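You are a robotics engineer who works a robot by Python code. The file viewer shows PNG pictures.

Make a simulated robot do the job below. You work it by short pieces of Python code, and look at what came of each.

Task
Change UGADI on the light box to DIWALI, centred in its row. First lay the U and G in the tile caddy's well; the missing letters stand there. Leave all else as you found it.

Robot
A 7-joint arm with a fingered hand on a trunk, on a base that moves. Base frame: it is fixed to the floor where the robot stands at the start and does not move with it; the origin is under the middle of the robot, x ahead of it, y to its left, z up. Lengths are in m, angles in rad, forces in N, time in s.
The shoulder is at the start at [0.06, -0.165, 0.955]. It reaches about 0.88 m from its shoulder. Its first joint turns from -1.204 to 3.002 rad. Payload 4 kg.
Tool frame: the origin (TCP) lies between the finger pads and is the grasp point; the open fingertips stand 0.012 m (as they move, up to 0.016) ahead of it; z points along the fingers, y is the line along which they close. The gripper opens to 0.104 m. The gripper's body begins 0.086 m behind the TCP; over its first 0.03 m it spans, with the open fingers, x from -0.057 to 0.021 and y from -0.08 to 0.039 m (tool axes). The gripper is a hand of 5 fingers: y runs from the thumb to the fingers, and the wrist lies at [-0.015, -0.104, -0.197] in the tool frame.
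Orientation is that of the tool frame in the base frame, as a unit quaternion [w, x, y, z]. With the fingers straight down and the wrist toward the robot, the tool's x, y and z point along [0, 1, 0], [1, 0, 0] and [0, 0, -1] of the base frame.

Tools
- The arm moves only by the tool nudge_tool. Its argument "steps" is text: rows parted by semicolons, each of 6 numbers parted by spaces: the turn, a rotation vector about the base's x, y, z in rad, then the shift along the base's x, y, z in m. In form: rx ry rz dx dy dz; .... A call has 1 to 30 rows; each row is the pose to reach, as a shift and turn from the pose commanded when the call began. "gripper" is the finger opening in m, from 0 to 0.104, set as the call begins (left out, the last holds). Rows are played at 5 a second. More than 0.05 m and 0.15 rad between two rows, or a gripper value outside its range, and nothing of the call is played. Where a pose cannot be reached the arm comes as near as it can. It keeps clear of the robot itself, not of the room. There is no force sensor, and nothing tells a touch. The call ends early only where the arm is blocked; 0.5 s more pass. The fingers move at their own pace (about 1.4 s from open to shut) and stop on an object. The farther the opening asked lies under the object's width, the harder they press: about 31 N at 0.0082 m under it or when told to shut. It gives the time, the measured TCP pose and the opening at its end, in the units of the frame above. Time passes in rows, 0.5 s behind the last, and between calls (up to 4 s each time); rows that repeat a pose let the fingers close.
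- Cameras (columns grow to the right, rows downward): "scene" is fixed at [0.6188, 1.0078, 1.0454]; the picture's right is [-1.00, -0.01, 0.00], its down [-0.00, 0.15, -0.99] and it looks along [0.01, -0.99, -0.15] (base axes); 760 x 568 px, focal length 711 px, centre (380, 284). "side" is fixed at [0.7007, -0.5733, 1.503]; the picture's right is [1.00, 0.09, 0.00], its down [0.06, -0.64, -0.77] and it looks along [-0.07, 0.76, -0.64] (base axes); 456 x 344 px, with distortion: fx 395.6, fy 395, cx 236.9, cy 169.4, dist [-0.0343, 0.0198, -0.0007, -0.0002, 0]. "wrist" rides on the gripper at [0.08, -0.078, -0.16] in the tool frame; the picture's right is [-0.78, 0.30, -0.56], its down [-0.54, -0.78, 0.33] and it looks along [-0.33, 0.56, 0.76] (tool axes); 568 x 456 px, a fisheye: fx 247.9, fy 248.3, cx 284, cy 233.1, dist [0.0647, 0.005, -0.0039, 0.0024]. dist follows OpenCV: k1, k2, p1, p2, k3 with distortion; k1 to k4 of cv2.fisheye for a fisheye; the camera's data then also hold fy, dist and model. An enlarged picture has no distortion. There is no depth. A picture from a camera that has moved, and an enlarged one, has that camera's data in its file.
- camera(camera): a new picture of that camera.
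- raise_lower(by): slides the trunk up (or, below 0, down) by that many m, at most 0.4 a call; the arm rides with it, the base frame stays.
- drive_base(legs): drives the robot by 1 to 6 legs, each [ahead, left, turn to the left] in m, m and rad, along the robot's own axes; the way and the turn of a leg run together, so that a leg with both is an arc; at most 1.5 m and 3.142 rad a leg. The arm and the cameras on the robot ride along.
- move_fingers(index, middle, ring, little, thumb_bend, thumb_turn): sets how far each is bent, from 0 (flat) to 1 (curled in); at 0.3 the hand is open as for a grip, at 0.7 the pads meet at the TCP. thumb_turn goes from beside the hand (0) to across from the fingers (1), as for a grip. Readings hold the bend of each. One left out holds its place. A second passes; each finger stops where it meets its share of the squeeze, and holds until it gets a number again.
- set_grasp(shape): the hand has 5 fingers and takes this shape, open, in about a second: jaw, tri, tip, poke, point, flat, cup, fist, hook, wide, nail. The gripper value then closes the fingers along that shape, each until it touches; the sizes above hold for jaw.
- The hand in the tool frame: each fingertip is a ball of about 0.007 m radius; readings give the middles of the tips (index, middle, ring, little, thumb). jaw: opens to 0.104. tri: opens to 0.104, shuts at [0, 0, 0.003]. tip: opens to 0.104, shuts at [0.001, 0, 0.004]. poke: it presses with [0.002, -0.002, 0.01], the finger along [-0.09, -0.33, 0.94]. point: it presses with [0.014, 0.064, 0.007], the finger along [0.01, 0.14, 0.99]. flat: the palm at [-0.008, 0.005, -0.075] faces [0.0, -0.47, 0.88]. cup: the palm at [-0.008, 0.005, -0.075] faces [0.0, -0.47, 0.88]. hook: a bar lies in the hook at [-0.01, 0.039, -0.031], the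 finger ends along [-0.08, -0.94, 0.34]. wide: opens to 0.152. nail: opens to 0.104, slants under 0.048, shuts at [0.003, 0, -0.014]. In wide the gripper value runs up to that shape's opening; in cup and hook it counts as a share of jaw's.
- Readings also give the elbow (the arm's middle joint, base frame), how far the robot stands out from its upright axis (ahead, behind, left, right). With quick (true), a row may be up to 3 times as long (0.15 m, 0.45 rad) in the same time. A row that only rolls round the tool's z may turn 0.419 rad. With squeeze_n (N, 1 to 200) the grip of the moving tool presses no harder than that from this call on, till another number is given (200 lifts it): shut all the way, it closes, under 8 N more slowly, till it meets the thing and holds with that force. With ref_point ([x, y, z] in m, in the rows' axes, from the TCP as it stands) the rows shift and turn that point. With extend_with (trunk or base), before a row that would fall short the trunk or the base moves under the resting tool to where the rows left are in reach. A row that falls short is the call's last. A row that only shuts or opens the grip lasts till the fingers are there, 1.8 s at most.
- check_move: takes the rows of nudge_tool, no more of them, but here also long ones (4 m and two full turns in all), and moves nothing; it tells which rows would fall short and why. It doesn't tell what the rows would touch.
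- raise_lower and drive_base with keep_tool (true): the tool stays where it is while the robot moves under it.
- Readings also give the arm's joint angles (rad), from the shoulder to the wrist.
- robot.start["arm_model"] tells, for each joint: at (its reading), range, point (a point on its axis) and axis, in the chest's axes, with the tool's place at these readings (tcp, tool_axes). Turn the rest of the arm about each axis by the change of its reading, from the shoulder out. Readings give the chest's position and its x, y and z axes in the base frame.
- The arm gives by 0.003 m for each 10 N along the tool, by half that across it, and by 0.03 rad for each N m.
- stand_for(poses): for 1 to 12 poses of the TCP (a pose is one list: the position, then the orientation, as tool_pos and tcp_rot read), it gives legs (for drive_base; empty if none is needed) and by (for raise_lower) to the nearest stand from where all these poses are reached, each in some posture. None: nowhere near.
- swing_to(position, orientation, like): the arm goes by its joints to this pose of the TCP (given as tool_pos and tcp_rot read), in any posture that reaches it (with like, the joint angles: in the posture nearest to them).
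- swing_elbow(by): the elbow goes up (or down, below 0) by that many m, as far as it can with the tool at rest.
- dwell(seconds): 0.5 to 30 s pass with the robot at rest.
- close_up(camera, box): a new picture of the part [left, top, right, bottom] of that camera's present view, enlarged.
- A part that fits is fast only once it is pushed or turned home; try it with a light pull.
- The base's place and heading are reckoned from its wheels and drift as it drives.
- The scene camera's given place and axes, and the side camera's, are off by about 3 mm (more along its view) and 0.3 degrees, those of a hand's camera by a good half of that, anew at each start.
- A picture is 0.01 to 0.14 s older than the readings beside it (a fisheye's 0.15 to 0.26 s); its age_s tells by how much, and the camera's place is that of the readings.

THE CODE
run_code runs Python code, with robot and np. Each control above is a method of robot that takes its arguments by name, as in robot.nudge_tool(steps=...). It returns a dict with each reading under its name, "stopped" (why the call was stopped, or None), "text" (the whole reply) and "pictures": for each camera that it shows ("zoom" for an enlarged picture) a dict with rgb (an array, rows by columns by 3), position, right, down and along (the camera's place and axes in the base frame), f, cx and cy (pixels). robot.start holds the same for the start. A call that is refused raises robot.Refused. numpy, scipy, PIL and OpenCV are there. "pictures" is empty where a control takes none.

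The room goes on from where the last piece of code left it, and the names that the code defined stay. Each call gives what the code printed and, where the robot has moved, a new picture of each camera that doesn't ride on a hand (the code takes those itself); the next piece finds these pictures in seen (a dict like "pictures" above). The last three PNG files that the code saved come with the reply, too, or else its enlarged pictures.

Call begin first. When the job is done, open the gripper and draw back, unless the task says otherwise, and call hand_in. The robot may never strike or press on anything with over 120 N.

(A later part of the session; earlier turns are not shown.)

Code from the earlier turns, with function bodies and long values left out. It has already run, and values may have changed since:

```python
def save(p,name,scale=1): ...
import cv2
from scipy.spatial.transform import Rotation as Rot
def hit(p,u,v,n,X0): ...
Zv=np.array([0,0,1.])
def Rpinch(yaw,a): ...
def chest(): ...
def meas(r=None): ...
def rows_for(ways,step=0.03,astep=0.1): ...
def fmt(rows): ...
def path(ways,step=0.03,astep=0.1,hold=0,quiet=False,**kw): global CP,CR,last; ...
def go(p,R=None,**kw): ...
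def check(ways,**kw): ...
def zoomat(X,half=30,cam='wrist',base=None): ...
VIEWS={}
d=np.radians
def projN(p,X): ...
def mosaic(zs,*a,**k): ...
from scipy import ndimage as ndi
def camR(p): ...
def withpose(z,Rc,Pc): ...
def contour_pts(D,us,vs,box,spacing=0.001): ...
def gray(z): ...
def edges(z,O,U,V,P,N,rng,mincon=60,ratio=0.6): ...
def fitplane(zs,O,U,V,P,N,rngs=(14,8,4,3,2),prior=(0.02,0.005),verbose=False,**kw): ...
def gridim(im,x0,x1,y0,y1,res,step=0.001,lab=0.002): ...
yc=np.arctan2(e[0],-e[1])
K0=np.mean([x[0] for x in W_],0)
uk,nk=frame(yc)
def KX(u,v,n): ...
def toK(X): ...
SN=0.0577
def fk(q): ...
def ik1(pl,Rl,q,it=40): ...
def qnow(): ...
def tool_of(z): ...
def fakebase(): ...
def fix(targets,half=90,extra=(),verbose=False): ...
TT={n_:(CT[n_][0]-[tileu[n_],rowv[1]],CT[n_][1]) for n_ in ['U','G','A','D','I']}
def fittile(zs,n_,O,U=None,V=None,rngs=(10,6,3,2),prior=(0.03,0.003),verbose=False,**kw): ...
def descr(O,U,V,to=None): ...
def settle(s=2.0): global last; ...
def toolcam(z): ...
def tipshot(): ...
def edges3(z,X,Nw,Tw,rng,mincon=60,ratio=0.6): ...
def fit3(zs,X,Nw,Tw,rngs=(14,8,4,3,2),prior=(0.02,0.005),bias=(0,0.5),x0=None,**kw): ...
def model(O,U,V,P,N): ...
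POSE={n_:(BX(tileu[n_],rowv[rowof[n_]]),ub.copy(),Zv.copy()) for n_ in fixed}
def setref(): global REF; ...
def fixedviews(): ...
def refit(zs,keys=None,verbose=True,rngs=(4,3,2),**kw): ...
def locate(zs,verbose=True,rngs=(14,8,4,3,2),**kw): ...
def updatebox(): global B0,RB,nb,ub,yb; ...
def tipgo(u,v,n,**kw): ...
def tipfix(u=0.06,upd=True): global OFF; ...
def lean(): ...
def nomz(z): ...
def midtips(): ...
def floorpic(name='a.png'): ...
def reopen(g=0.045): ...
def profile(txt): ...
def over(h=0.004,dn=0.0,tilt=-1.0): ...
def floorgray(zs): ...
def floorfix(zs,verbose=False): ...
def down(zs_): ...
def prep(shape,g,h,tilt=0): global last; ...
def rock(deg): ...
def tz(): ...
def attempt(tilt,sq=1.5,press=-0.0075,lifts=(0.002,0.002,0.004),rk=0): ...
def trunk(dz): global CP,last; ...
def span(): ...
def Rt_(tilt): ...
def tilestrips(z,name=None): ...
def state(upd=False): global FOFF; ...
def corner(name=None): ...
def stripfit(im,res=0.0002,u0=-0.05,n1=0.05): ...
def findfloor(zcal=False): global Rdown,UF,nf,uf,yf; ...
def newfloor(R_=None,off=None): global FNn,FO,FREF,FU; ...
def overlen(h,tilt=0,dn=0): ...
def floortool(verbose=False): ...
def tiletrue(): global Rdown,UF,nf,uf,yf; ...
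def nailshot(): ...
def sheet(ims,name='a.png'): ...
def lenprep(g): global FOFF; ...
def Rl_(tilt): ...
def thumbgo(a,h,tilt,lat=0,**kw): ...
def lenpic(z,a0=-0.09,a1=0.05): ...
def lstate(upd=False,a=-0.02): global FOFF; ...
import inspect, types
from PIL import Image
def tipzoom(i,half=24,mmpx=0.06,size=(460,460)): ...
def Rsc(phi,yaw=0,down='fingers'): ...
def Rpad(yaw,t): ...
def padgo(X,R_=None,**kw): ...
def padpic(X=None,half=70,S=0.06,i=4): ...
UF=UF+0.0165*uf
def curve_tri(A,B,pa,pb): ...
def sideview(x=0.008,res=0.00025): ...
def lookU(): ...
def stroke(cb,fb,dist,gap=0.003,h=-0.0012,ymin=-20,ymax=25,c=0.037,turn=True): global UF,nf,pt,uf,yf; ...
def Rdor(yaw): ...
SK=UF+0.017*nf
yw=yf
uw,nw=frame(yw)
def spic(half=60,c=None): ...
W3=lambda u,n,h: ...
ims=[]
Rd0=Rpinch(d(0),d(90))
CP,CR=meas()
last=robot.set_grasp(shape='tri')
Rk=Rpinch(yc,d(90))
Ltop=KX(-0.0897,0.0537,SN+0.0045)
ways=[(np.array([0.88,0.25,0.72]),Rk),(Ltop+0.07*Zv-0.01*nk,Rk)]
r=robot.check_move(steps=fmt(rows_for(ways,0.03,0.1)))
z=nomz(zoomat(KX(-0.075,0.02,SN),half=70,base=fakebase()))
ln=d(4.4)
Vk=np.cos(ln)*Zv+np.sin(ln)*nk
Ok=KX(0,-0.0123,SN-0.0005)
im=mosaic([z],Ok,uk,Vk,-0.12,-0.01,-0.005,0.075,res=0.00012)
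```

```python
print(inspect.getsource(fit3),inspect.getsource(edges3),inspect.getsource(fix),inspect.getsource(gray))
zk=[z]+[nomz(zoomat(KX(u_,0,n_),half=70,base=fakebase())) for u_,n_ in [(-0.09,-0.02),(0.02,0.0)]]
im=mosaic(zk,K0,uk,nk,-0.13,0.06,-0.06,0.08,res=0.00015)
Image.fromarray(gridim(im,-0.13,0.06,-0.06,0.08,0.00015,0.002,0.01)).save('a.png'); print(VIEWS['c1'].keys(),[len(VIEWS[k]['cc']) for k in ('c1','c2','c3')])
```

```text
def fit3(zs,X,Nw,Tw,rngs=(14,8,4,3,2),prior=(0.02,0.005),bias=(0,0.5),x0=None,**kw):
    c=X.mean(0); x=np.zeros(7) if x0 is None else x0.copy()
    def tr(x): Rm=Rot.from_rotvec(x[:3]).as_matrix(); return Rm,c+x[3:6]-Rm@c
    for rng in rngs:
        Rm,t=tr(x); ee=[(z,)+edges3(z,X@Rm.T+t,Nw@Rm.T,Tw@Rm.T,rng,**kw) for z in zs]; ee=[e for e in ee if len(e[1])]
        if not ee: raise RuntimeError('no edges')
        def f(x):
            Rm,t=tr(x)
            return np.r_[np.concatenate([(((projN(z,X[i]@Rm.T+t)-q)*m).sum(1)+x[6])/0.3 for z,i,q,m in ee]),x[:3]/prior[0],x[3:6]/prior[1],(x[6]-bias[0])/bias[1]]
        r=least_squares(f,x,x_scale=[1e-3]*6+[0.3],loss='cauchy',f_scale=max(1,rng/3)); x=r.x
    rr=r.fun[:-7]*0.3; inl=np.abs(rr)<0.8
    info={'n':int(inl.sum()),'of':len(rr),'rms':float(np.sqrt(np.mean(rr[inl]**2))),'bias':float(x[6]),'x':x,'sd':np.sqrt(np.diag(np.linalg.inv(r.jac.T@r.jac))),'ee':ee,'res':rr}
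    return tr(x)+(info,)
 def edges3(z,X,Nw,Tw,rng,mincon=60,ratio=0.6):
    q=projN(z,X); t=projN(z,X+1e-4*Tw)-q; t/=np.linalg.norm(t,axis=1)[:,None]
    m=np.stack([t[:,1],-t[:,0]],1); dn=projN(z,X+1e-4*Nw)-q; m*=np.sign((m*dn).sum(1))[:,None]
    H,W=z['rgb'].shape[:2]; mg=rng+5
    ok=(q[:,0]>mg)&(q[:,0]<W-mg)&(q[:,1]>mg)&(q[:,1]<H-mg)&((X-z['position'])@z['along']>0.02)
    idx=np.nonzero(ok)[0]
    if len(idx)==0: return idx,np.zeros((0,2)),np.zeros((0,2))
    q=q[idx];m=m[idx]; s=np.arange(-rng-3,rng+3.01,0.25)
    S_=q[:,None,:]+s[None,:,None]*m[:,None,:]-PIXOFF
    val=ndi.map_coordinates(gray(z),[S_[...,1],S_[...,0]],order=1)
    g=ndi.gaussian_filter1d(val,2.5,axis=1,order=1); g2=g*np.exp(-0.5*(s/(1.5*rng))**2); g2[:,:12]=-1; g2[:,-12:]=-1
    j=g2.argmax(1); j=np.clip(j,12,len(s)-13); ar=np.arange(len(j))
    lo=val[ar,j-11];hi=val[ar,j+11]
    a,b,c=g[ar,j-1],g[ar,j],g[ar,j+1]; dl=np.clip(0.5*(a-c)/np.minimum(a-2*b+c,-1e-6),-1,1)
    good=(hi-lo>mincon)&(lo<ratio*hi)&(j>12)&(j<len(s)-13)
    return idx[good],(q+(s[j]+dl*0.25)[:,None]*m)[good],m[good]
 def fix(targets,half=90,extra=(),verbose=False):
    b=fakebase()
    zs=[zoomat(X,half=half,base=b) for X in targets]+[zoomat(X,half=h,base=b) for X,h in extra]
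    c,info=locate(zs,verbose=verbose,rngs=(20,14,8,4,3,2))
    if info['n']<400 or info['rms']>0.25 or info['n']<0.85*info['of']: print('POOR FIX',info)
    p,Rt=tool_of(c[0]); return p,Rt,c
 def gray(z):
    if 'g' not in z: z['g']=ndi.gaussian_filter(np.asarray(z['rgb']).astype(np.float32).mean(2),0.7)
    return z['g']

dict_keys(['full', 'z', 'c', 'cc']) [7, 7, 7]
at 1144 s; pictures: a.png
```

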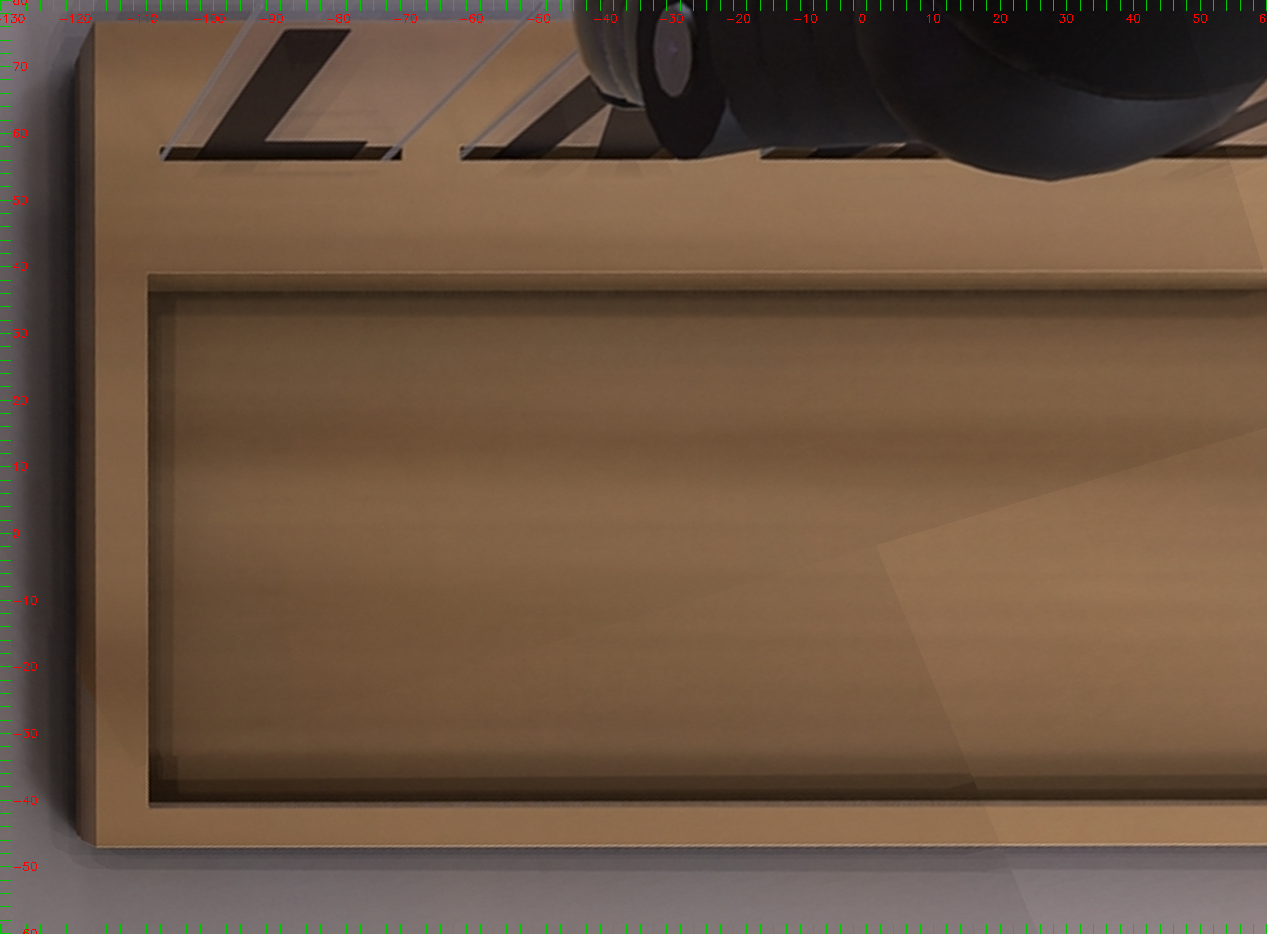

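```python
def kmodel():
    X=[];N=[];T=[]
    def seg(a,b,nrm,sp=0.002):
        a=np.array(a);b=np.array(b); L_=np.linalg.norm(b-a)
        for s in np.linspace(0,1,max(1,int(L_/sp))+1):
            p=a+(b-a)*s; X.append(KX(p[0],0,p[1])); N.append(nrm[0]*uk+nrm[1]*nk); T.append(-nrm[1]*uk+nrm[0]*nk)
    for su in (-0.0897,-0.04485,0,0.04485,0.0897):
        seg((su-0.015,SN-0.001),(su+0.015,SN-0.001),(0,-1)); seg((su-0.015,SN+0.001),(su+0.015,SN+0.001),(0,1))
        for sg in (-1,1): seg((su+sg*0.018,SN-0.0003),(su+sg*0.018,SN+0.0003),(sg,0),0.0002)
    for sg in (-1,1):
        seg((sg*0.1095,-0.035),(sg*0.1095,0.033),(sg,0),0.003)
    seg((-0.105,0.0397),(0.105,0.0397),(0,1),0.005); seg((-0.105,-0.0397),(0.105,-0.0397),(0,-1),0.005)
    return np.array(X),np.array(N),np.array(T)
KM=kmodel()
def klocate(zs,verbose=True,rngs=(16,10,6,4,3,2)):
    Rm,t,info=fit3(zs,*KM,rngs=rngs,prior=(0.005,0.005),mincon=12,ratio=0.88)
    if verbose: print('kfit',info['n'],info['of'],round(info['rms'],2),'x',(info['x'][:6]*1e3).round(2),'sd',(info['sd'][:6]*1e3).round(2))
    return [withpose(z,Rm.T@camR(z),Rm.T@(z['position']-t)) for z in zs],info
zc,info=klocate(zk)
p,Rt=tool_of(zc[0]); print('true tool',(toK(p)*1e3).round(2),'read',(toK(meas()[0])*1e3).round(2),'cmd',(toK(CP)*1e3).round(2))
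ims=[]
for k in ('c1','c2','c3'):
    ims.append(gridim(mosaic(VIEWS[k]['cc'],Ok,uk,Vk,-0.112,0.022,0.0,0.072,res=0.00012),-0.112,0.022,0.0,0.072,0.00012,0.002,0.01))
ims.append(gridim(mosaic(zc,Ok,uk,Vk,-0.112,0.022,0.0,0.072,res=0.00012),-0.112,0.022,0.0,0.072,0.00012,0.002,0.01))
a=np.vstack([np.hstack(ims[:2]),np.hstack(ims[2:])]); Image.fromarray(a).resize((1860,int(a.shape[0]*1860/a.shape[1]))).save('a.png')
print({k:(TT[k][0].min(0).round(4),TT[k][0].max(0).round(4)) for k in 'UGADI'})
```

```text
kfit 459 507 0.27 x [-8.67 -2.79 -0.48 -0.09 -2.03  0.04] sd [0.49 1.38 0.17 0.02 0.03 0.06]
true tool [-87.47 124.21  54.25] read [-86.67 122.45  52.02] cmd [-89.7 123.7  52.2]
{'U': (array([-0.012 , -0.0261]), array([0.0118, 0.0258])), 'G': (array([-0.0125, -0.026 ]), array([0.0126, 0.0259])), 'A': (array([-0.0137, -0.0253]), array([0.0137, 0.0253])), 'D': (array([-0.0132, -0.0253]), array([0.0131, 0.0252])), 'I': (array([-0.0044, -0.0253]), array([0.0045, 0.0253]))}
at 1144 s; pictures: a.png
```

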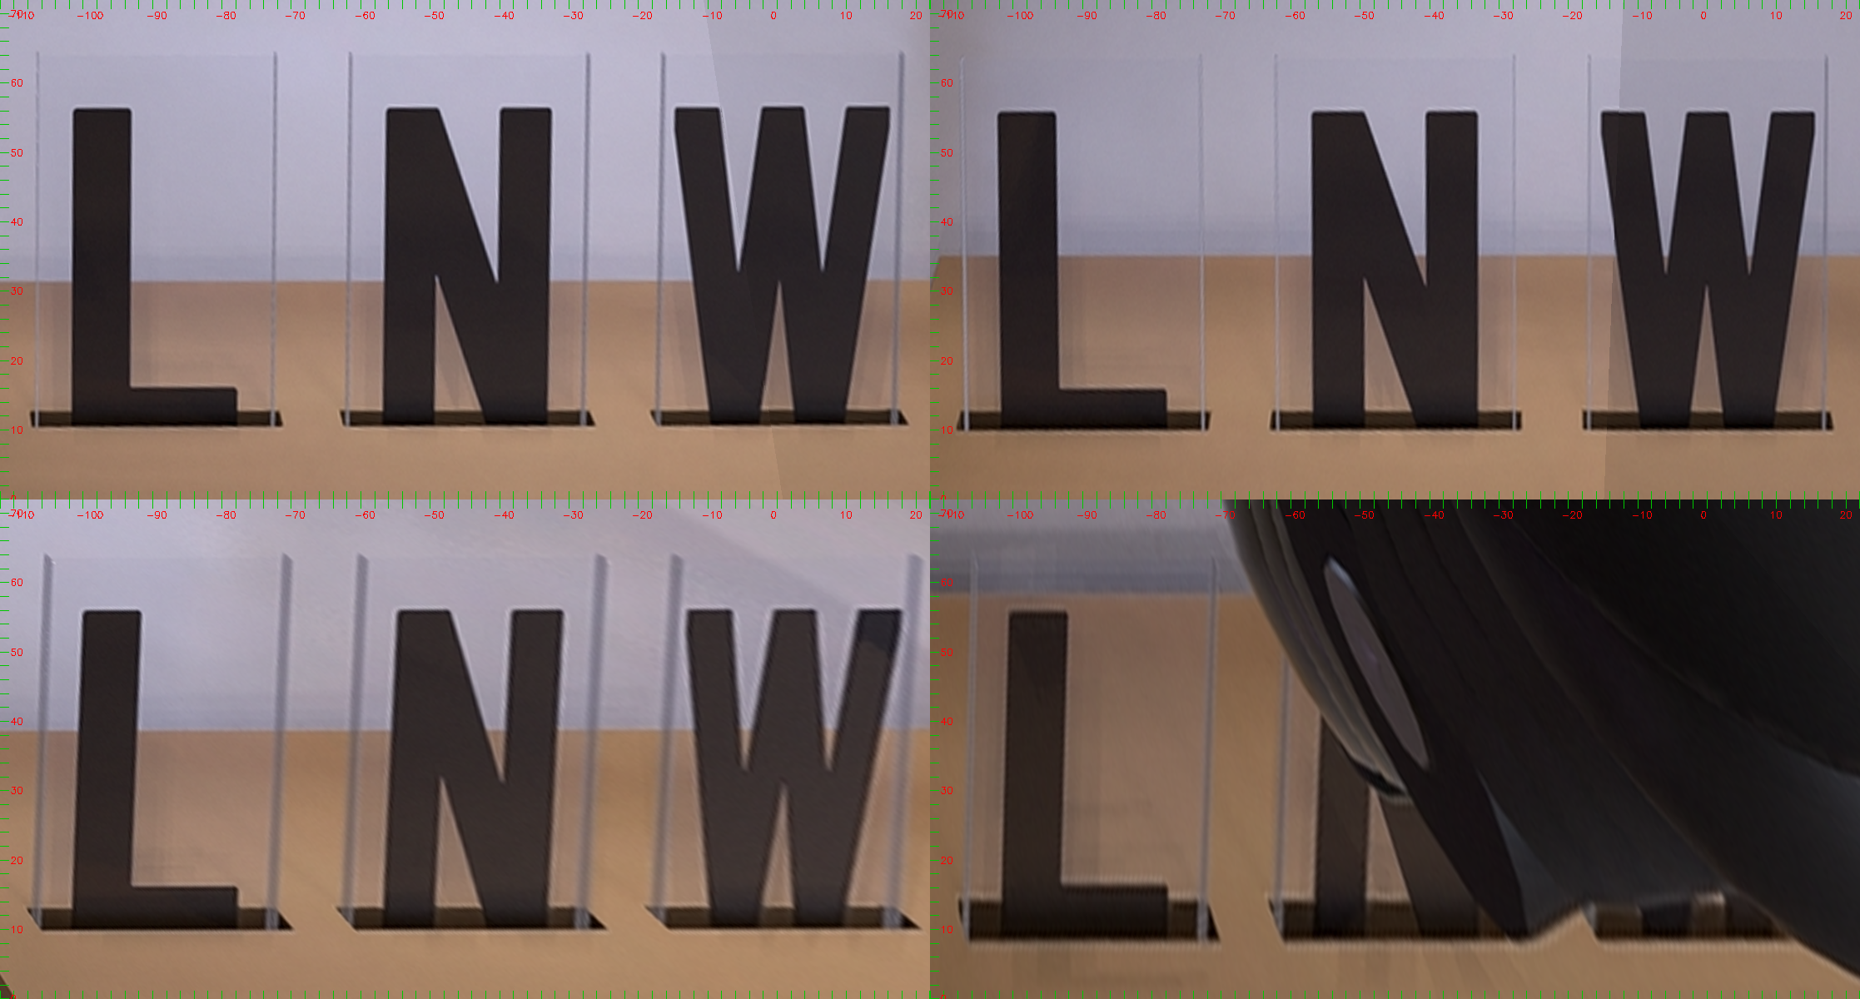

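```python
def mk(nm,uc_,zs,O,U,V):
    res=0.00008; im=mosaic(zs,O,U,V,-0.02,0.02,-0.036,0.036,res=res).astype(float).mean(2)
    us=np.arange(-0.02,0.02,res)+res/2; vs=np.arange(0.036,-0.036,-res)-res/2
    bg=ndi.gaussian_filter(ndi.maximum_filter(ndi.gaussian_filter(im,3),size=(5,160)),2); fg=np.percentile(im,10)
    D=np.clip((bg-im)/(bg-fg),0,1.2)
    P,N=contour_pts(D,us,vs,(-0.0165,0.0165,-0.0170,0.03)); return P,N
for nm,su in [('L',-0.0897),('W',0.0)]:
    O=Ok+(su-0.0003)*uk+0.0307*Vk; U_,V_=uk,Vk
    for it in range(3):
        P,N=mk(nm,su,[z_ for z_ in VIEWS['c2']['cc']],O,U_,V_)
        cu=(P[:,0].min()+P[:,0].max())/2; top_=np.median(P[(N[:,1]>0.95)&(P[:,1]>0.02),1]); P=P-[cu,top_-0.0253]; TT[nm]=(P,N); O=O+cu*U_+(top_-0.0253)*V_
        O,U_,V_,inf=fittile(VIEWS['c1']['cc']+VIEWS['c2']['cc']+VIEWS['c3']['cc'],nm,O,U_,V_,rngs=(8,5,3,2),prior=(0.05,0.003),mincon=30)
        print(nm,descr(O,U_,V_,toK),inf['n'],inf['of'],round(inf['rms'],2),round(inf['bias'],2),P.min(0).round(4),P.max(0).round(4))
    POSE['k'+nm]=(O,U_,V_)
O,U_,V_,inf=fittile(zc,'L',*POSE['kL'],rngs=(8,5,3,2),prior=(0.05,0.003),mincon=20,ratio=0.75); print('now',descr(O,U_,V_,toK),inf['n'],inf['of'],inf['rms'])
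P,N=TT['L']; print('foot',np.median(P[(N[:,1]>0.95)&(P[:,1]<0),1]),'stem',np.median(P[(N[:,0]>0.95)&(P[:,1]>0),0]))
KOFF=p-CP; print(KOFF*1e3)
def kfix(extra=(),upd=True,verbose=False,tg=None):
    global KOFF
    b=fakebase(); pm=toK(meas()[0]); u_=float(np.clip(pm[0],-0.09,0.09))
    zs=[nomz(zoomat(X,half=h,base=b)) for X,h in list(extra)+(tg or [(KX(u_,0.01,SN-0.01),60),(KX(u_-0.02,0,-0.01),75)])]
    zs=[withpose(z,camR(z),z['position']+(CP+KOFF-meas()[0])) for z in zs]
    zc,info=klocate(zs,verbose); p,Rt=tool_of(zc[0])
    if upd: KOFF=p-CP
    print('tool K',(toK(p)*1e3).round(2),'rot',(Rot.from_matrix(Rt@CR.T).as_rotvec()*1e3).round(1),'n',info['n'],info['of'],round(info['rms'],2),'KOFF',(KOFF*1e3).round(1))
    return p,Rt,zc
go(KX(-0.0897,0.075,SN+0.001)-KOFF,Rk,step=0.01,quiet=True,gripper=0.024,squeeze_n=5); settle(2); p,Rt,zc=kfix(verbose=True); print(last['fingertips'])
save(zc[0],'a.png',scale=1.4)
```

```text
L c [-89.81  18.87  58.92] roll -0.54 yaw 0.06 lean 2.52 744 755 0.22 -0.17 [-0.0122 -0.0166] [0.0122 0.0253]
L c [-89.81  20.13  58.98] roll -0.48 yaw 0.04 lean 2.50 810 826 0.23 -0.11 [-0.0122 -0.0174] [0.0122 0.0253]
L c [-90.37  20.14  58.98] roll -0.41 yaw 0.03 lean 2.49 795 810 0.24 -0.11 [-0.0116 -0.0164] [0.0116 0.0253]
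W c [ 0.12 19.62 59.05] roll 0.35 yaw 0.28 lean 2.65 2259 2363 0.23 0.08 [-0.0154 -0.0166] [0.0154 0.0254]
W c [ 0.13 20.03 59.08] roll 0.44 yaw 0.15 lean 2.58 2330 2396 0.21 0.0 [-0.0153 -0.0167] [0.0153 0.0256]
W c [ 0.16 20.05 59.08] roll 0.50 yaw 0.12 lean 2.59 2300 2384 0.2 -0.0 [-0.0153 -0.0164] [0.0153 0.0256]
now c [-90.92  23.58  58.33] roll -0.90 yaw -0.07 lean 2.87 179 179 0.07064286286271239
foot -0.01607022299939951 stem -0.003061868327916252
[ 2.6111 -1.5449  0.5128]
kfit 135 151 0.16 x [-1.6   0.71  0.87  3.06 -3.9  -1.23] sd [2.24 2.24 0.43 0.02 0.04 0.16]
tool K [-94.19  76.02  59.02] rot [-1.2 -3.7 -2.9] n 135 151 0.16 KOFF [1.6 2.8 1.5]
[[0.0083, 0.0186, 0.0047], [-0.0086, 0.0196, 0.0035], [-0.0253, -0.0071, -0.0549], [-0.0369, -0.0079, -0.0621], [-0.0001, -0.019, 0.0033]]
at 1147 s; pictures: scene, side, a.png
```

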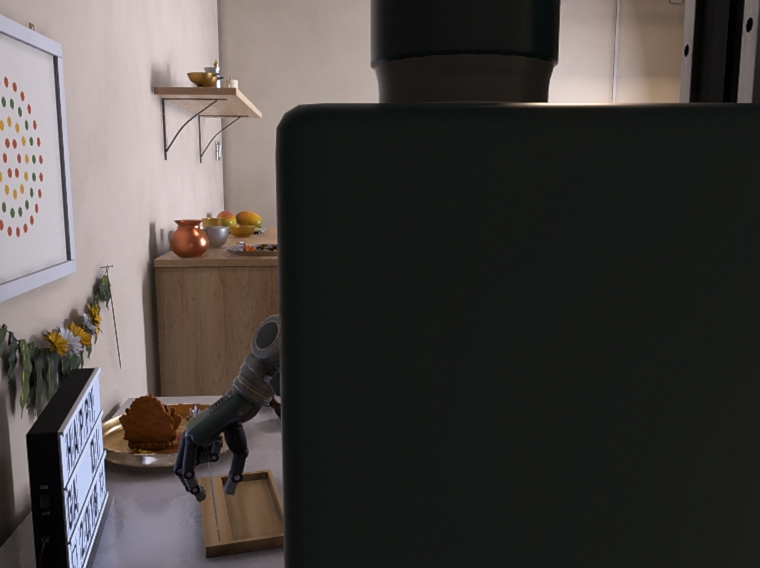

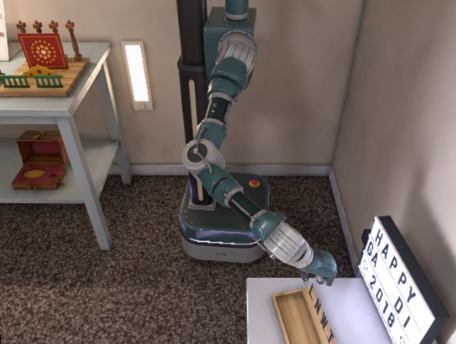

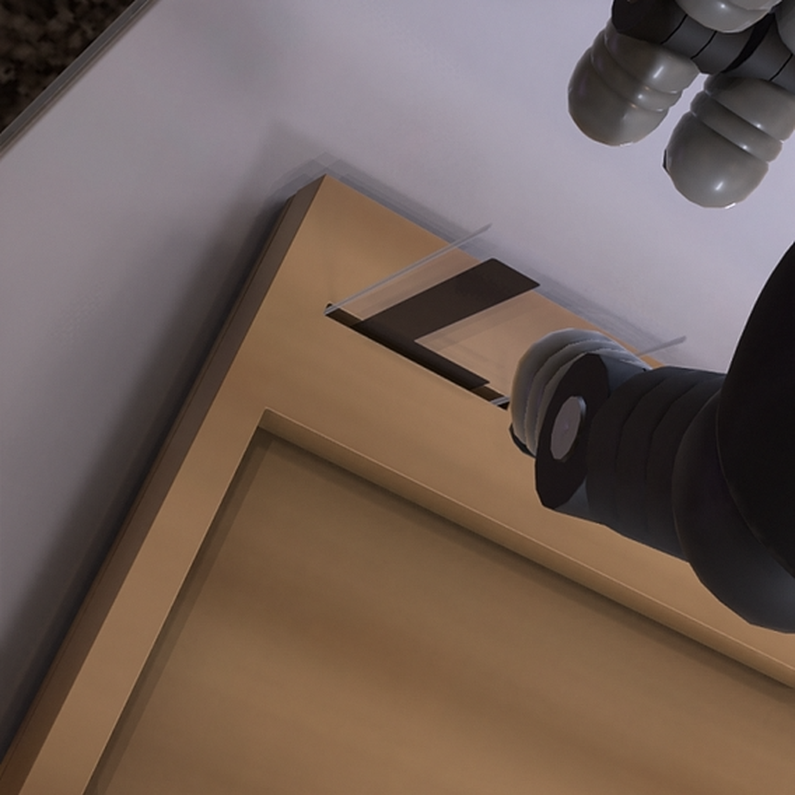

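```python
def kgo(u,v,n,R_=None,tol=0.0005,it=3,step=0.005,**kw):
    for k in range(it):
        go(KX(u,v,n)-KOFF,R_,step=step,quiet=True); settle(1.5); p,Rt,zc=kfix(**kw)
        if np.linalg.norm(p-KX(u,v,n))<tol: break
    return p,Rt,zc
kgo(-0.090,0.062,0.0585,it=1); p,Rt,zc=kgo(-0.090,0.050,0.0585,tol=0.0008)
ims=[zc[0]['rgb']]
go(CP,gripper=0.008,hold=4,quiet=True,squeeze_n=5); settle(1); print(last['finger_gap'],last['fingertips'])
go(CP,gripper=0.0,hold=6,quiet=True,squeeze_n=5); settle(1.5); print(last['finger_gap'],last['fingertips'])
p,Rt,zc=kfix(); ims.append(zc[0]['rgb'])
O,U_,V_,inf=fittile(zc[:1],'L',*POSE['kL'],rngs=(14,8,5,3,2),prior=(0.05,0.002),mincon=15,ratio=0.8); print('now',descr(O,U_,V_,toK),inf['n'],inf['of'],inf['rms'])
Image.fromarray(np.hstack(ims)).resize((1700,850)).save('a.png')
```

```text
tool K [-90.46  61.2   57.35] rot [-1.6 -4.  -2.9] n 121 138 0.15 KOFF [0.4 3.  0.7]
tool K [-89.78  51.83  58.48] rot [-2.8 -2.4 -2.9] n 104 126 0.1 KOFF [0.4 2.7 2.6]
tool K [-90.42  49.37  58.52] rot [-1.  -3.9 -3.1] n 100 116 0.15 KOFF [0.3 3.1 1.9]
0.0081 [[0.0086, 0.0107, 0.0046], [-0.0089, 0.0114, 0.004], [-0.025, -0.0072, -0.0563], [-0.0352, -0.0079, -0.0623], [-0.0003, -0.0122, 0.0023]]
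0.0001 [[0.0077, 0.0061, 0.0041], [-0.0091, 0.0057, 0.0045], [-0.0245, -0.0062, -0.0642], [-0.0363, -0.0062, -0.0689], [0.0003, -0.0069, 0.0033]]
tool K [-90.42  49.36  58.63] rot [-0.7 -1.9 -2.6] n 142 170 0.16 KOFF [0.4 3.2 1.9]
now c [-89.92  21.3   59.  ] roll -0.17 yaw -0.84 lean 3.16 88 90 0.10827199201356562
at 1162 s; pictures: scene, side, a.png
```

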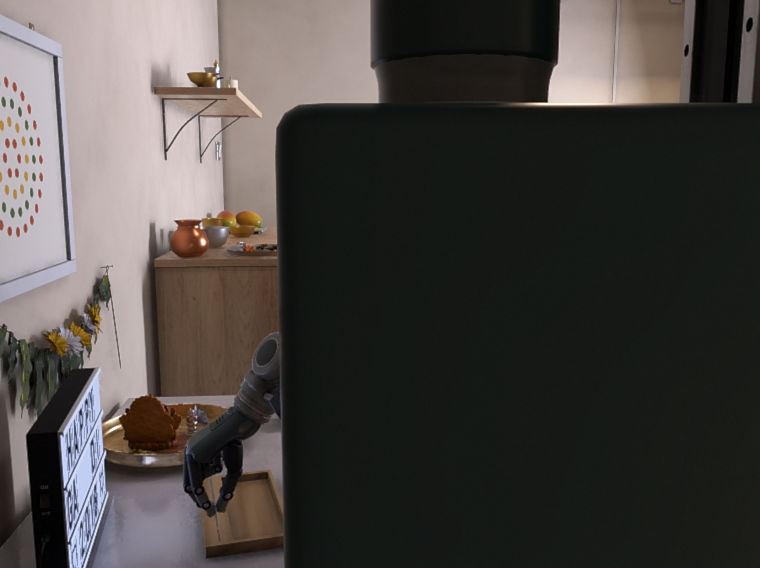

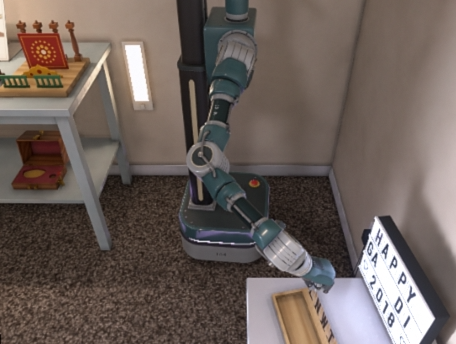

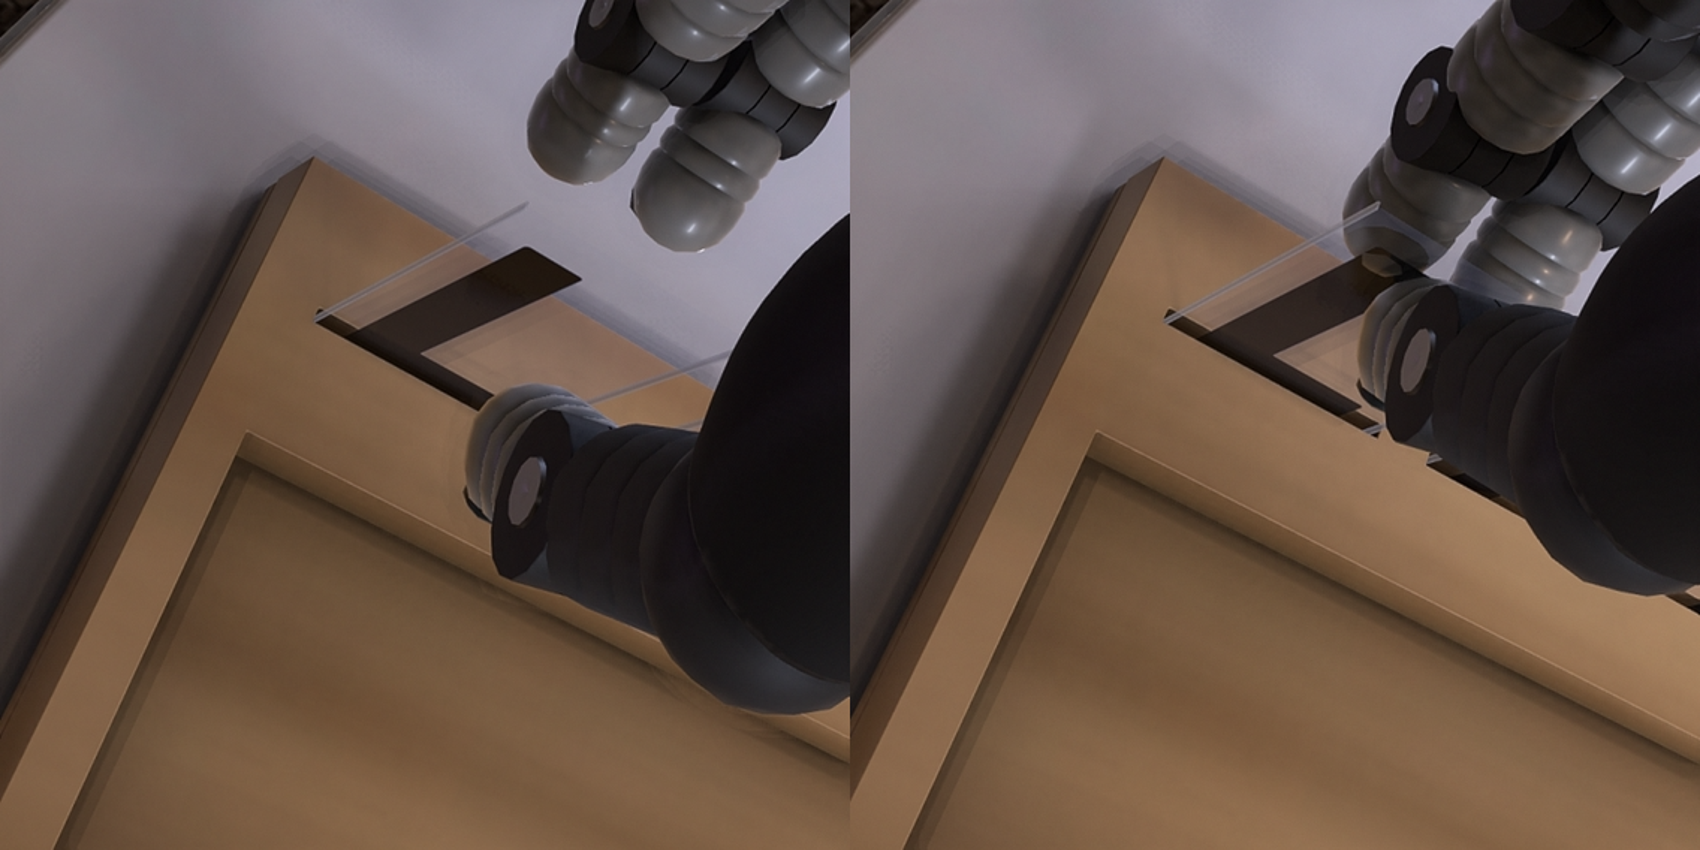

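```python
ims=[]
def inhand(nm,zs,T0,rngs=(14,8,5,3,2),prior=(0.08,0.002),**kw):
    zt=[toolcam(z) for z in zs]
    O,U_,V_,inf=fitplane(zt,*T0,*TT[nm],rngs=rngs,prior=prior,**{**dict(mincon=12,ratio=0.85),**kw}); return (O,U_,V_),inf
def tdesc(T): 
    O,U_,V_=T; return 'O %s  U %s V %s'%((O*1e3).round(2),U_.round(3),V_.round(3))
def totool(p,Rt,O,U_,V_): return Rt.T@(O-p),Rt.T@U_,Rt.T@V_
TL=totool(p,Rt,*POSE['kL']); print(tdesc(TL))
for dz in [0.006,0.006,0.012]:
    go(CP+dz*Zv,step=0.002,quiet=True); settle(1.5); pm,Rm=meas()
    p,Rt,zc=kfix(extra=[(pm+Rm@[0,0,0.035],40)]); TL,inf=inhand('L',zc[:1],TL); print(tdesc(TL),inf['n'],inf['of'],round(inf['rms'],2),last['fingertips'][0],last['fingertips'][1],last['fingertips'][4]); ims.append(zc[0]['rgb'])
Image.fromarray(np.hstack(ims)).save('a.png')
```

```text
O [-0.01  0.3  29.22]  U [-1.     0.003  0.008] V [-0.008  0.045 -0.999]
tool K [-90.33  53.99  59.32] rot [-6.8  7.4 -3.7] n 222 238 0.22 KOFF [1.1 3.3 0.6]
O [-0.37  0.18 27.5 ]  U [-1.    -0.021  0.012] V [-0.013  0.054 -0.998] 91 92 0.16 [0.0077, 0.0061, 0.0041] [-0.0091, 0.0057, 0.0045] [-0.0015, -0.0076, 0.002]
tool K [-89.58  60.1   61.11] rot [-5.9 21.4 -2.3] n 276 314 0.22 KOFF [3.  3.1 0.7]
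O [ 0.03 -0.3  27.01]  U [-0.999 -0.031  0.019] V [-0.021  0.065 -0.998] 90 90 0.18 [0.0077, 0.0061, 0.0041] [-0.0091, 0.0057, 0.0045] [-0.0015, -0.0076, 0.002]
tool K [-88.78  72.47  60.35] rot [-2.3 21.7 -1.3] n 307 332 0.25 KOFF [2.6 2.1 1. ]
O [-0.04 -0.91 26.43]  U [-0.999 -0.051  0.004] V [-0.008  0.08  -0.997] 86 87 0.16 [0.0077, 0.0061, 0.0041] [-0.0092, 0.0051, 0.0042] [-0.0015, -0.0076, 0.002]
at 1169 s; pictures: scene, side, a.png
```

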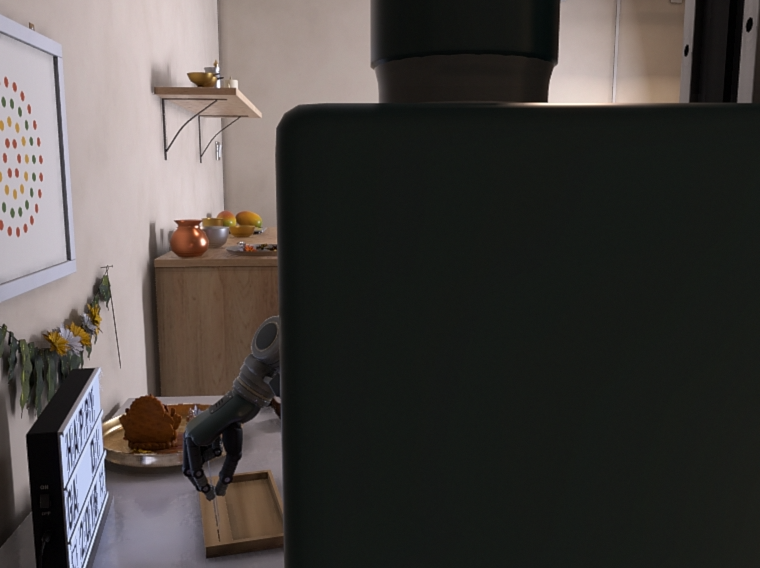

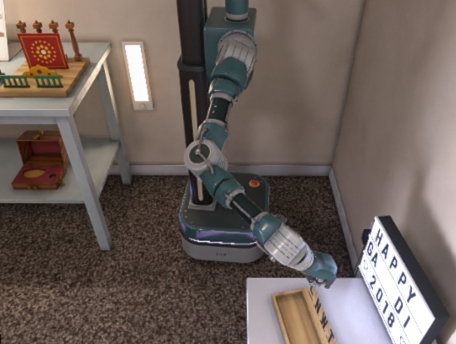

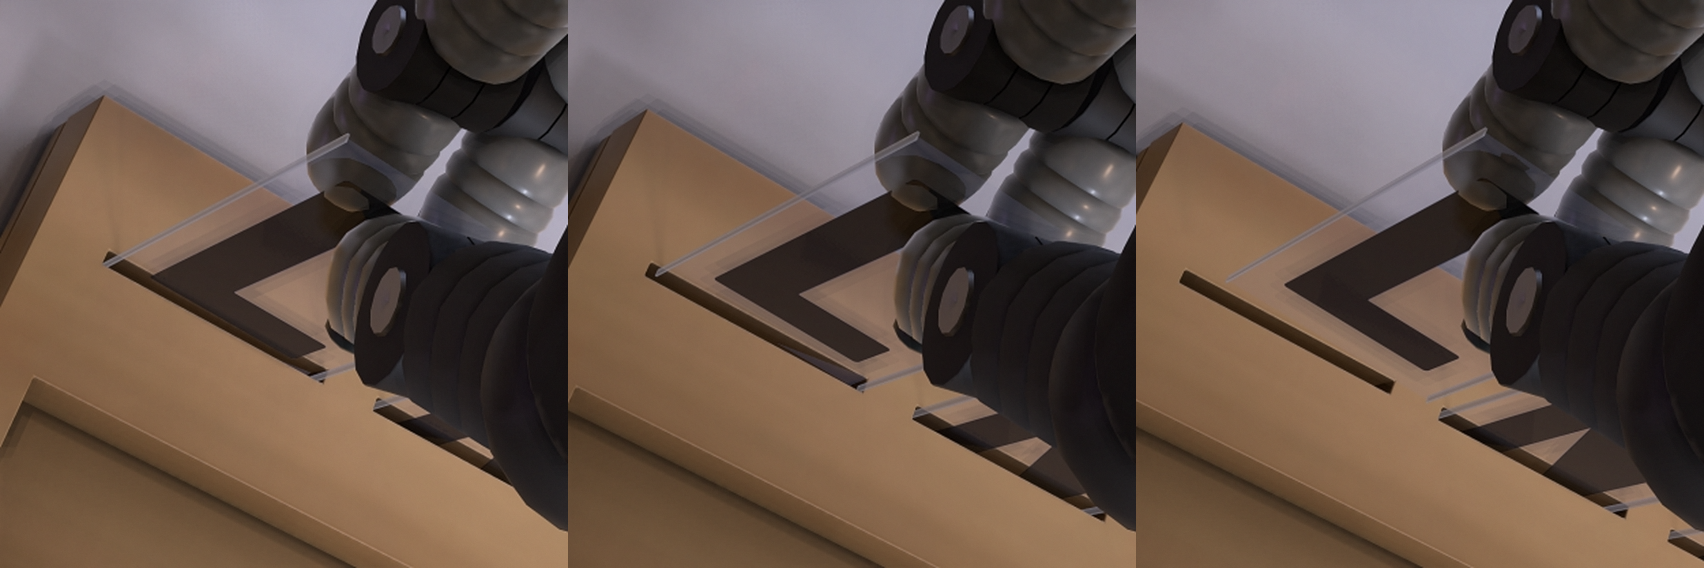

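```python
def polyT(pts,sp=0.001,m=0.0012):
    P=[];N=[];pts=np.array(pts,float)
    for a,b in zip(pts,np.roll(pts,-1,0)):
        L_=np.linalg.norm(b-a); t=(b-a)/L_
        for s in np.arange(m,L_-m+1e-9,sp): P.append(a+s*t);N.append([-t[1],t[0]])
    return np.array(P),np.array(N)
def Lpoly(a,b,f,bot=-0.0253): return [(-a,bot),(-a,0.0253),(b,0.0253),(b,f),(a,f),(a,bot)]
a_,b_,f_=0.0117,-0.0032,-0.0161; O,U_,V_=POSE['kL']; allv=VIEWS['c1']['cc']+VIEWS['c2']['cc']+VIEWS['c3']['cc']
for it in range(5):
    P,N=polyT(Lpoly(a_,b_,f_)); k=P[:,1]>-0.019; P,N=P[k],N[k]
    O,U_,V_,inf=fitplane(allv,O,U_,V_,P,N,rngs=(5,3,2),prior=(0.05,0.003),mincon=30)
    res={}
    for z in allv:
        i,q,m=edges(z,O,U_,V_,P,N,3,mincon=30)
        for ii,qq in zip(i,q):
            X=hit(z,qq[0],qq[1],np.cross(U_,V_),O)-O; e=np.array([X@U_,X@V_])-P[ii]
            key=(int(N[ii,0]),int(round(N[ii,1])),round(P[ii]@np.abs(N[ii]),4)); res.setdefault(key,[]).append(e@N[ii])
    md={k:np.median(v) for k,v in res.items()}; print(descr(O,U_,V_,toK),round(inf['rms'],2),round(inf['bias'],2),{k:round(v*1e3,2) for k,v in md.items()})
    ks=sorted(md); el=[v for k,v in md.items() if k[0]==-1][0]; es=[v for k,v in md.items() if k[0]==1 and k[2]<0][0]; er=[v for k,v in md.items() if k[0]==1 and k[2]>0][0]
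    et=[v for k,v in md.items() if k[1]==1 and k[2]>0][0]; ef=[v for k,v in md.items() if k[1]==1 and k[2]<0][0]
    a_+=(el+er)/2; b_+=es-(er-el)/2; f_+=ef-et
print(a_,b_,f_); TT['L']=polyT(Lpoly(a_,b_,f_),sp=0.0006); POSE['kL']=(O,U_,V_)
go(CP+0.05*Zv+0.04*nk-0.03*uk,quiet=True); settle(2); pm,Rm=meas()
z=nomz(zoomat(pm+Rm@[0,0,0.03],half=30,base=fakebase()))
TL,inf=inhand('L',[z],(np.array([0,-0.001,0.029]),TL[1],TL[2]),prior=(0.08,0.003)); print(tdesc(TL),inf['n'],inf['of'],round(inf['rms'],2),inf['bias'],(inf['sd']*1e3).round(2))
def drawtile(z,T,scale=2):
    zz=toolcam(z); im=cv2.resize((255*(np.asarray(z['rgb'])/255.)**0.7).astype(np.uint8),None,fx=scale,fy=scale,interpolation=cv2.INTER_CUBIC); O,U_,V_=T
    for a,b in [(-1,-1),(1,-1),(1,1),(-1,1)]:
        q=projN(zz,(O+a*0.017*U_+b*0.033*V_)[None])[0]*scale; cv2.drawMarker(im,(int(q[0]),int(q[1])),(255,0,0),cv2.MARKER_CROSS,9,1)
    return im
Image.fromarray(drawtile(z,TL)).save('a.png')
```

```text
c [-90.09  20.21  58.98] roll 0.10 yaw 0.07 lean 2.52 0.21 -0.17 {(-1, 0, np.float64(-0.0117)): np.float64(-0.04), (0, 1, np.float64(0.0253)): np.float64(-0.07), (1, 0, np.float64(-0.0032)): np.float64(-0.07), (0, 1, np.float64(-0.0161)): np.float64(-0.07), (1, 0, np.float64(0.0117)): np.float64(0.49)}
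c [-89.81  20.13  58.99] roll 0.08 yaw 0.13 lean 2.54 0.21 0.01 {(-1, 0, np.float64(-0.0119)): np.float64(0.01), (0, 1, np.float64(0.0253)): np.float64(-0.0), (1, 0, np.float64(-0.0035)): np.float64(-0.01), (0, 1, np.float64(-0.0161)): np.float64(-0.0), (1, 0, np.float64(0.0119)): np.float64(0.03)}
c [-89.8   20.13  58.99] roll 0.07 yaw 0.15 lean 2.54 0.21 -0.0 {(-1, 0, np.float64(-0.0119)): np.float64(0.01), (0, 1, np.float64(0.0253)): np.float64(-0.0), (1, 0, np.float64(-0.0035)): np.float64(-0.01), (0, 1, np.float64(-0.0161)): np.float64(-0.0), (1, 0, np.float64(0.0119)): np.float64(-0.0)}
c [-89.79  20.13  58.99] roll 0.07 yaw 0.15 lean 2.54 0.21 -0.0 {(-1, 0, np.float64(-0.0119)): np.float64(0.01), (0, 1, np.float64(0.0253)): np.float64(-0.0), (1, 0, np.float64(-0.0036)): np.float64(-0.01), (0, 1, np.float64(-0.0161)): np.float64(-0.0), (1, 0, np.float64(0.0119)): np.float64(-0.01)}
c [-89.79  20.13  58.99] roll 0.07 yaw 0.16 lean 2.54 0.21 -0.0 {(-1, 0, np.float64(-0.0119)): np.float64(0.01), (0, 1, np.float64(0.0253)): np.float64(-0.0), (1, 0, np.float64(-0.0036)): np.float64(-0.01), (0, 1, np.float64(-0.0161)): np.float64(-0.0), (1, 0, np.float64(0.0119)): np.float64(-0.01)}
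0.011947102743561876 -0.0035522577965604978 -0.016100017822296718
O [-0.68 -0.91 26.58]  U [-0.999 -0.046 -0.002] V [-0.002  0.086 -0.996] 193 195 0.08 0.1578081598739115 [ 0.51  0.38  0.78  0.09  0.09  0.23 39.59]
at 1172 s; pictures: scene, side, a.png
```

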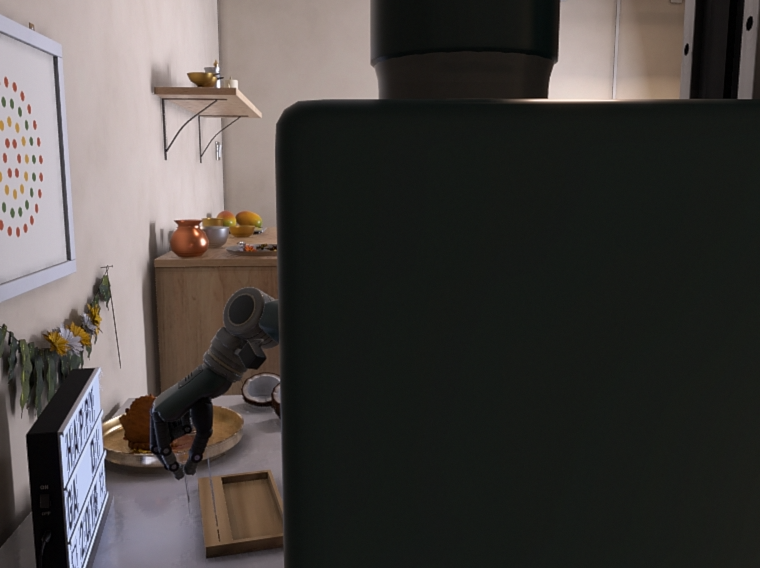

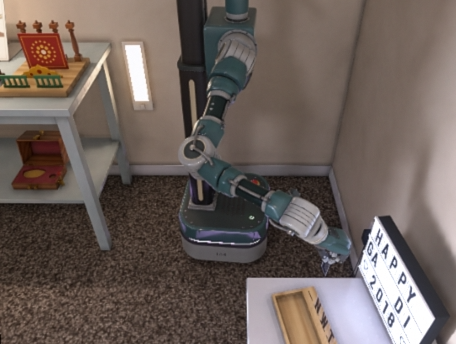

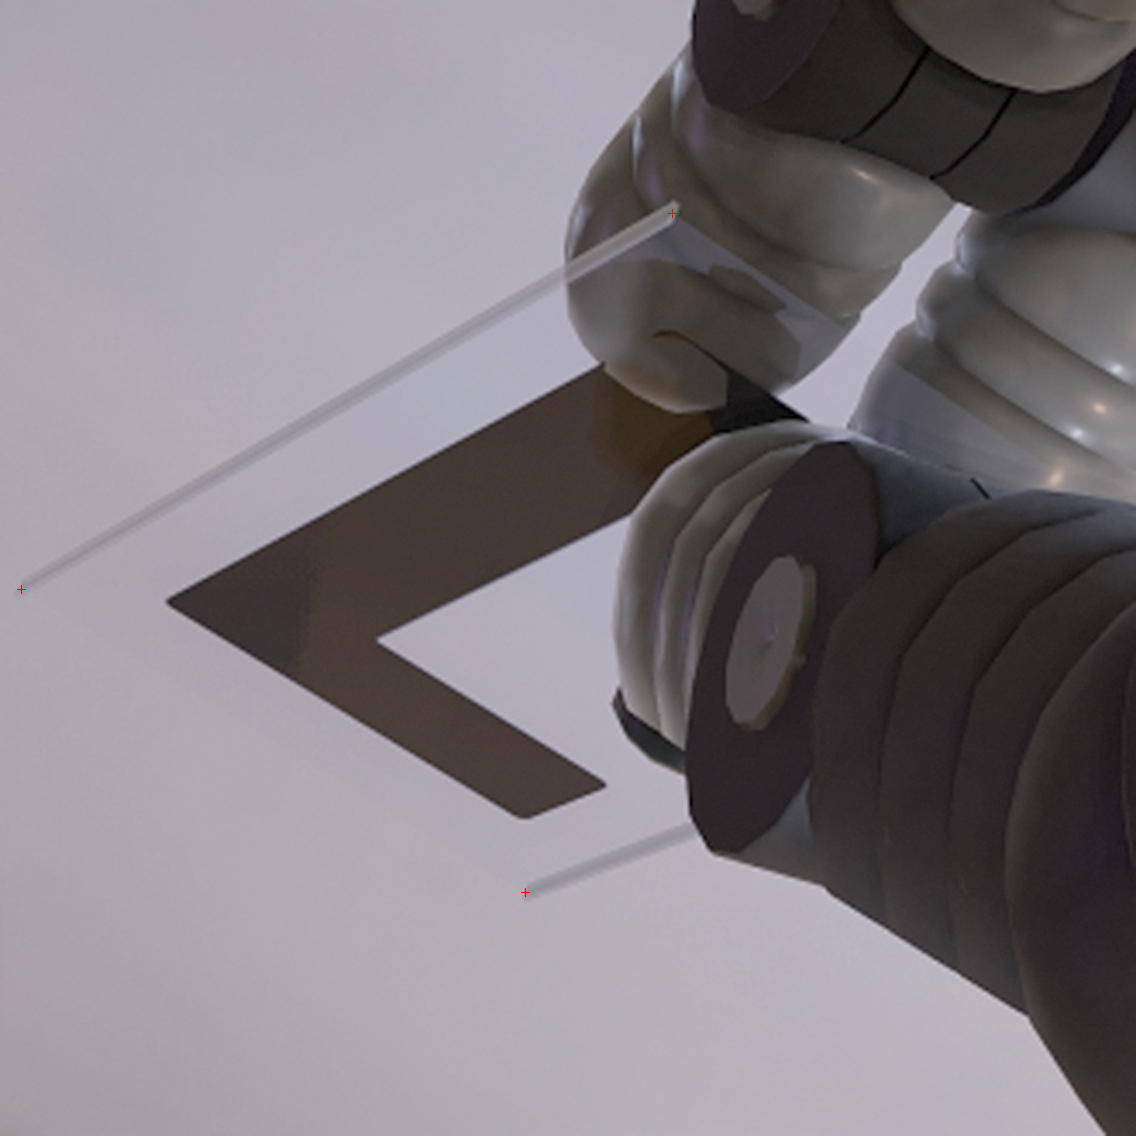

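```python
def tileR(T): 
    O,U_,V_=T; e=-V_; x=-U_; x=x-(x@e)*e; x/=np.linalg.norm(x); return np.c_[x,np.cross(e,x),e]   # tile frame in the tool: x across, y normal (finger side), z extension
RT=tileR(TL); ET=TL[0]-0.033*TL[2]; print(RT.round(3),ET)
ways=[(np.array([0.88,0.15,0.72]),Rk),(np.array([0.86,0.33,0.72]),Rk)]
path(ways,step=0.02)
P1=np.array([0.86,0.36,0.70])
ways=[(P1,Rpinch(d(a),d(90))) for a in (-30,-80,-130)]+[(P1+[0.02,0,0],Rsc(d(80))),(P1+[0.06,0,0],Rsc(d(50)))]
rows=rows_for(ways,0.03,0.14); print(len(rows))
c,Rc=chest(); q=qnow()
for p_,R_ in rows[::3]+[rows[-1]]:
    q=ik1(Rc.T@(p_-c),Rc.T@R_,q); pp,RR,pts,_=fk(q); print(q.round(2),(Rc@pts[3]+c).round(2))
print(robot.check_move(steps=fmt(rows[:30]))['text'])
```

```text
[[ 0.999 -0.046  0.002]
 [ 0.046  0.995 -0.086]
 [ 0.002  0.086  0.996]] [-0.0006 -0.0037  0.0595]
at [0.8606 0.3307 0.7214] err mm [0.6 0.7 1.4] rot [-0.002 -0.003 -0.002] gap 0.0001 q [-0.773, 0.85, 0.929, 2.265, 1.314, -1.253, -0.213] chest z 0.9883
30
[-0.77  0.83  0.9   2.32  1.19 -1.24 -0.04] [0.45 0.29 0.82]
[-0.74  0.81  0.75  2.46  0.78 -1.33  0.53] [0.46 0.29 0.81]
Traceback (most recent call last):
  File "code121", line 11, in <module>
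    q=ik1(Rc.T@(p_-c),Rc.T@R_,q); pp,RR,pts,_=fk(q); print(q.round(2),(Rc@pts[3]+c).round(2))
                                              ~~^^^
  File "code27", line 5, in fk
    R=I3;t=np.zeros(3);pts=np.empty((7,3));axs=np.empty((7,3)); dq=q-q0; s=np.sin(dq);c=1-np.cos(dq)
                                                                   ~^~~
TypeError: unsupported operand type(s) for -: 'NoneType' and 'float'
at 1177 s; pictures: scene, side
```

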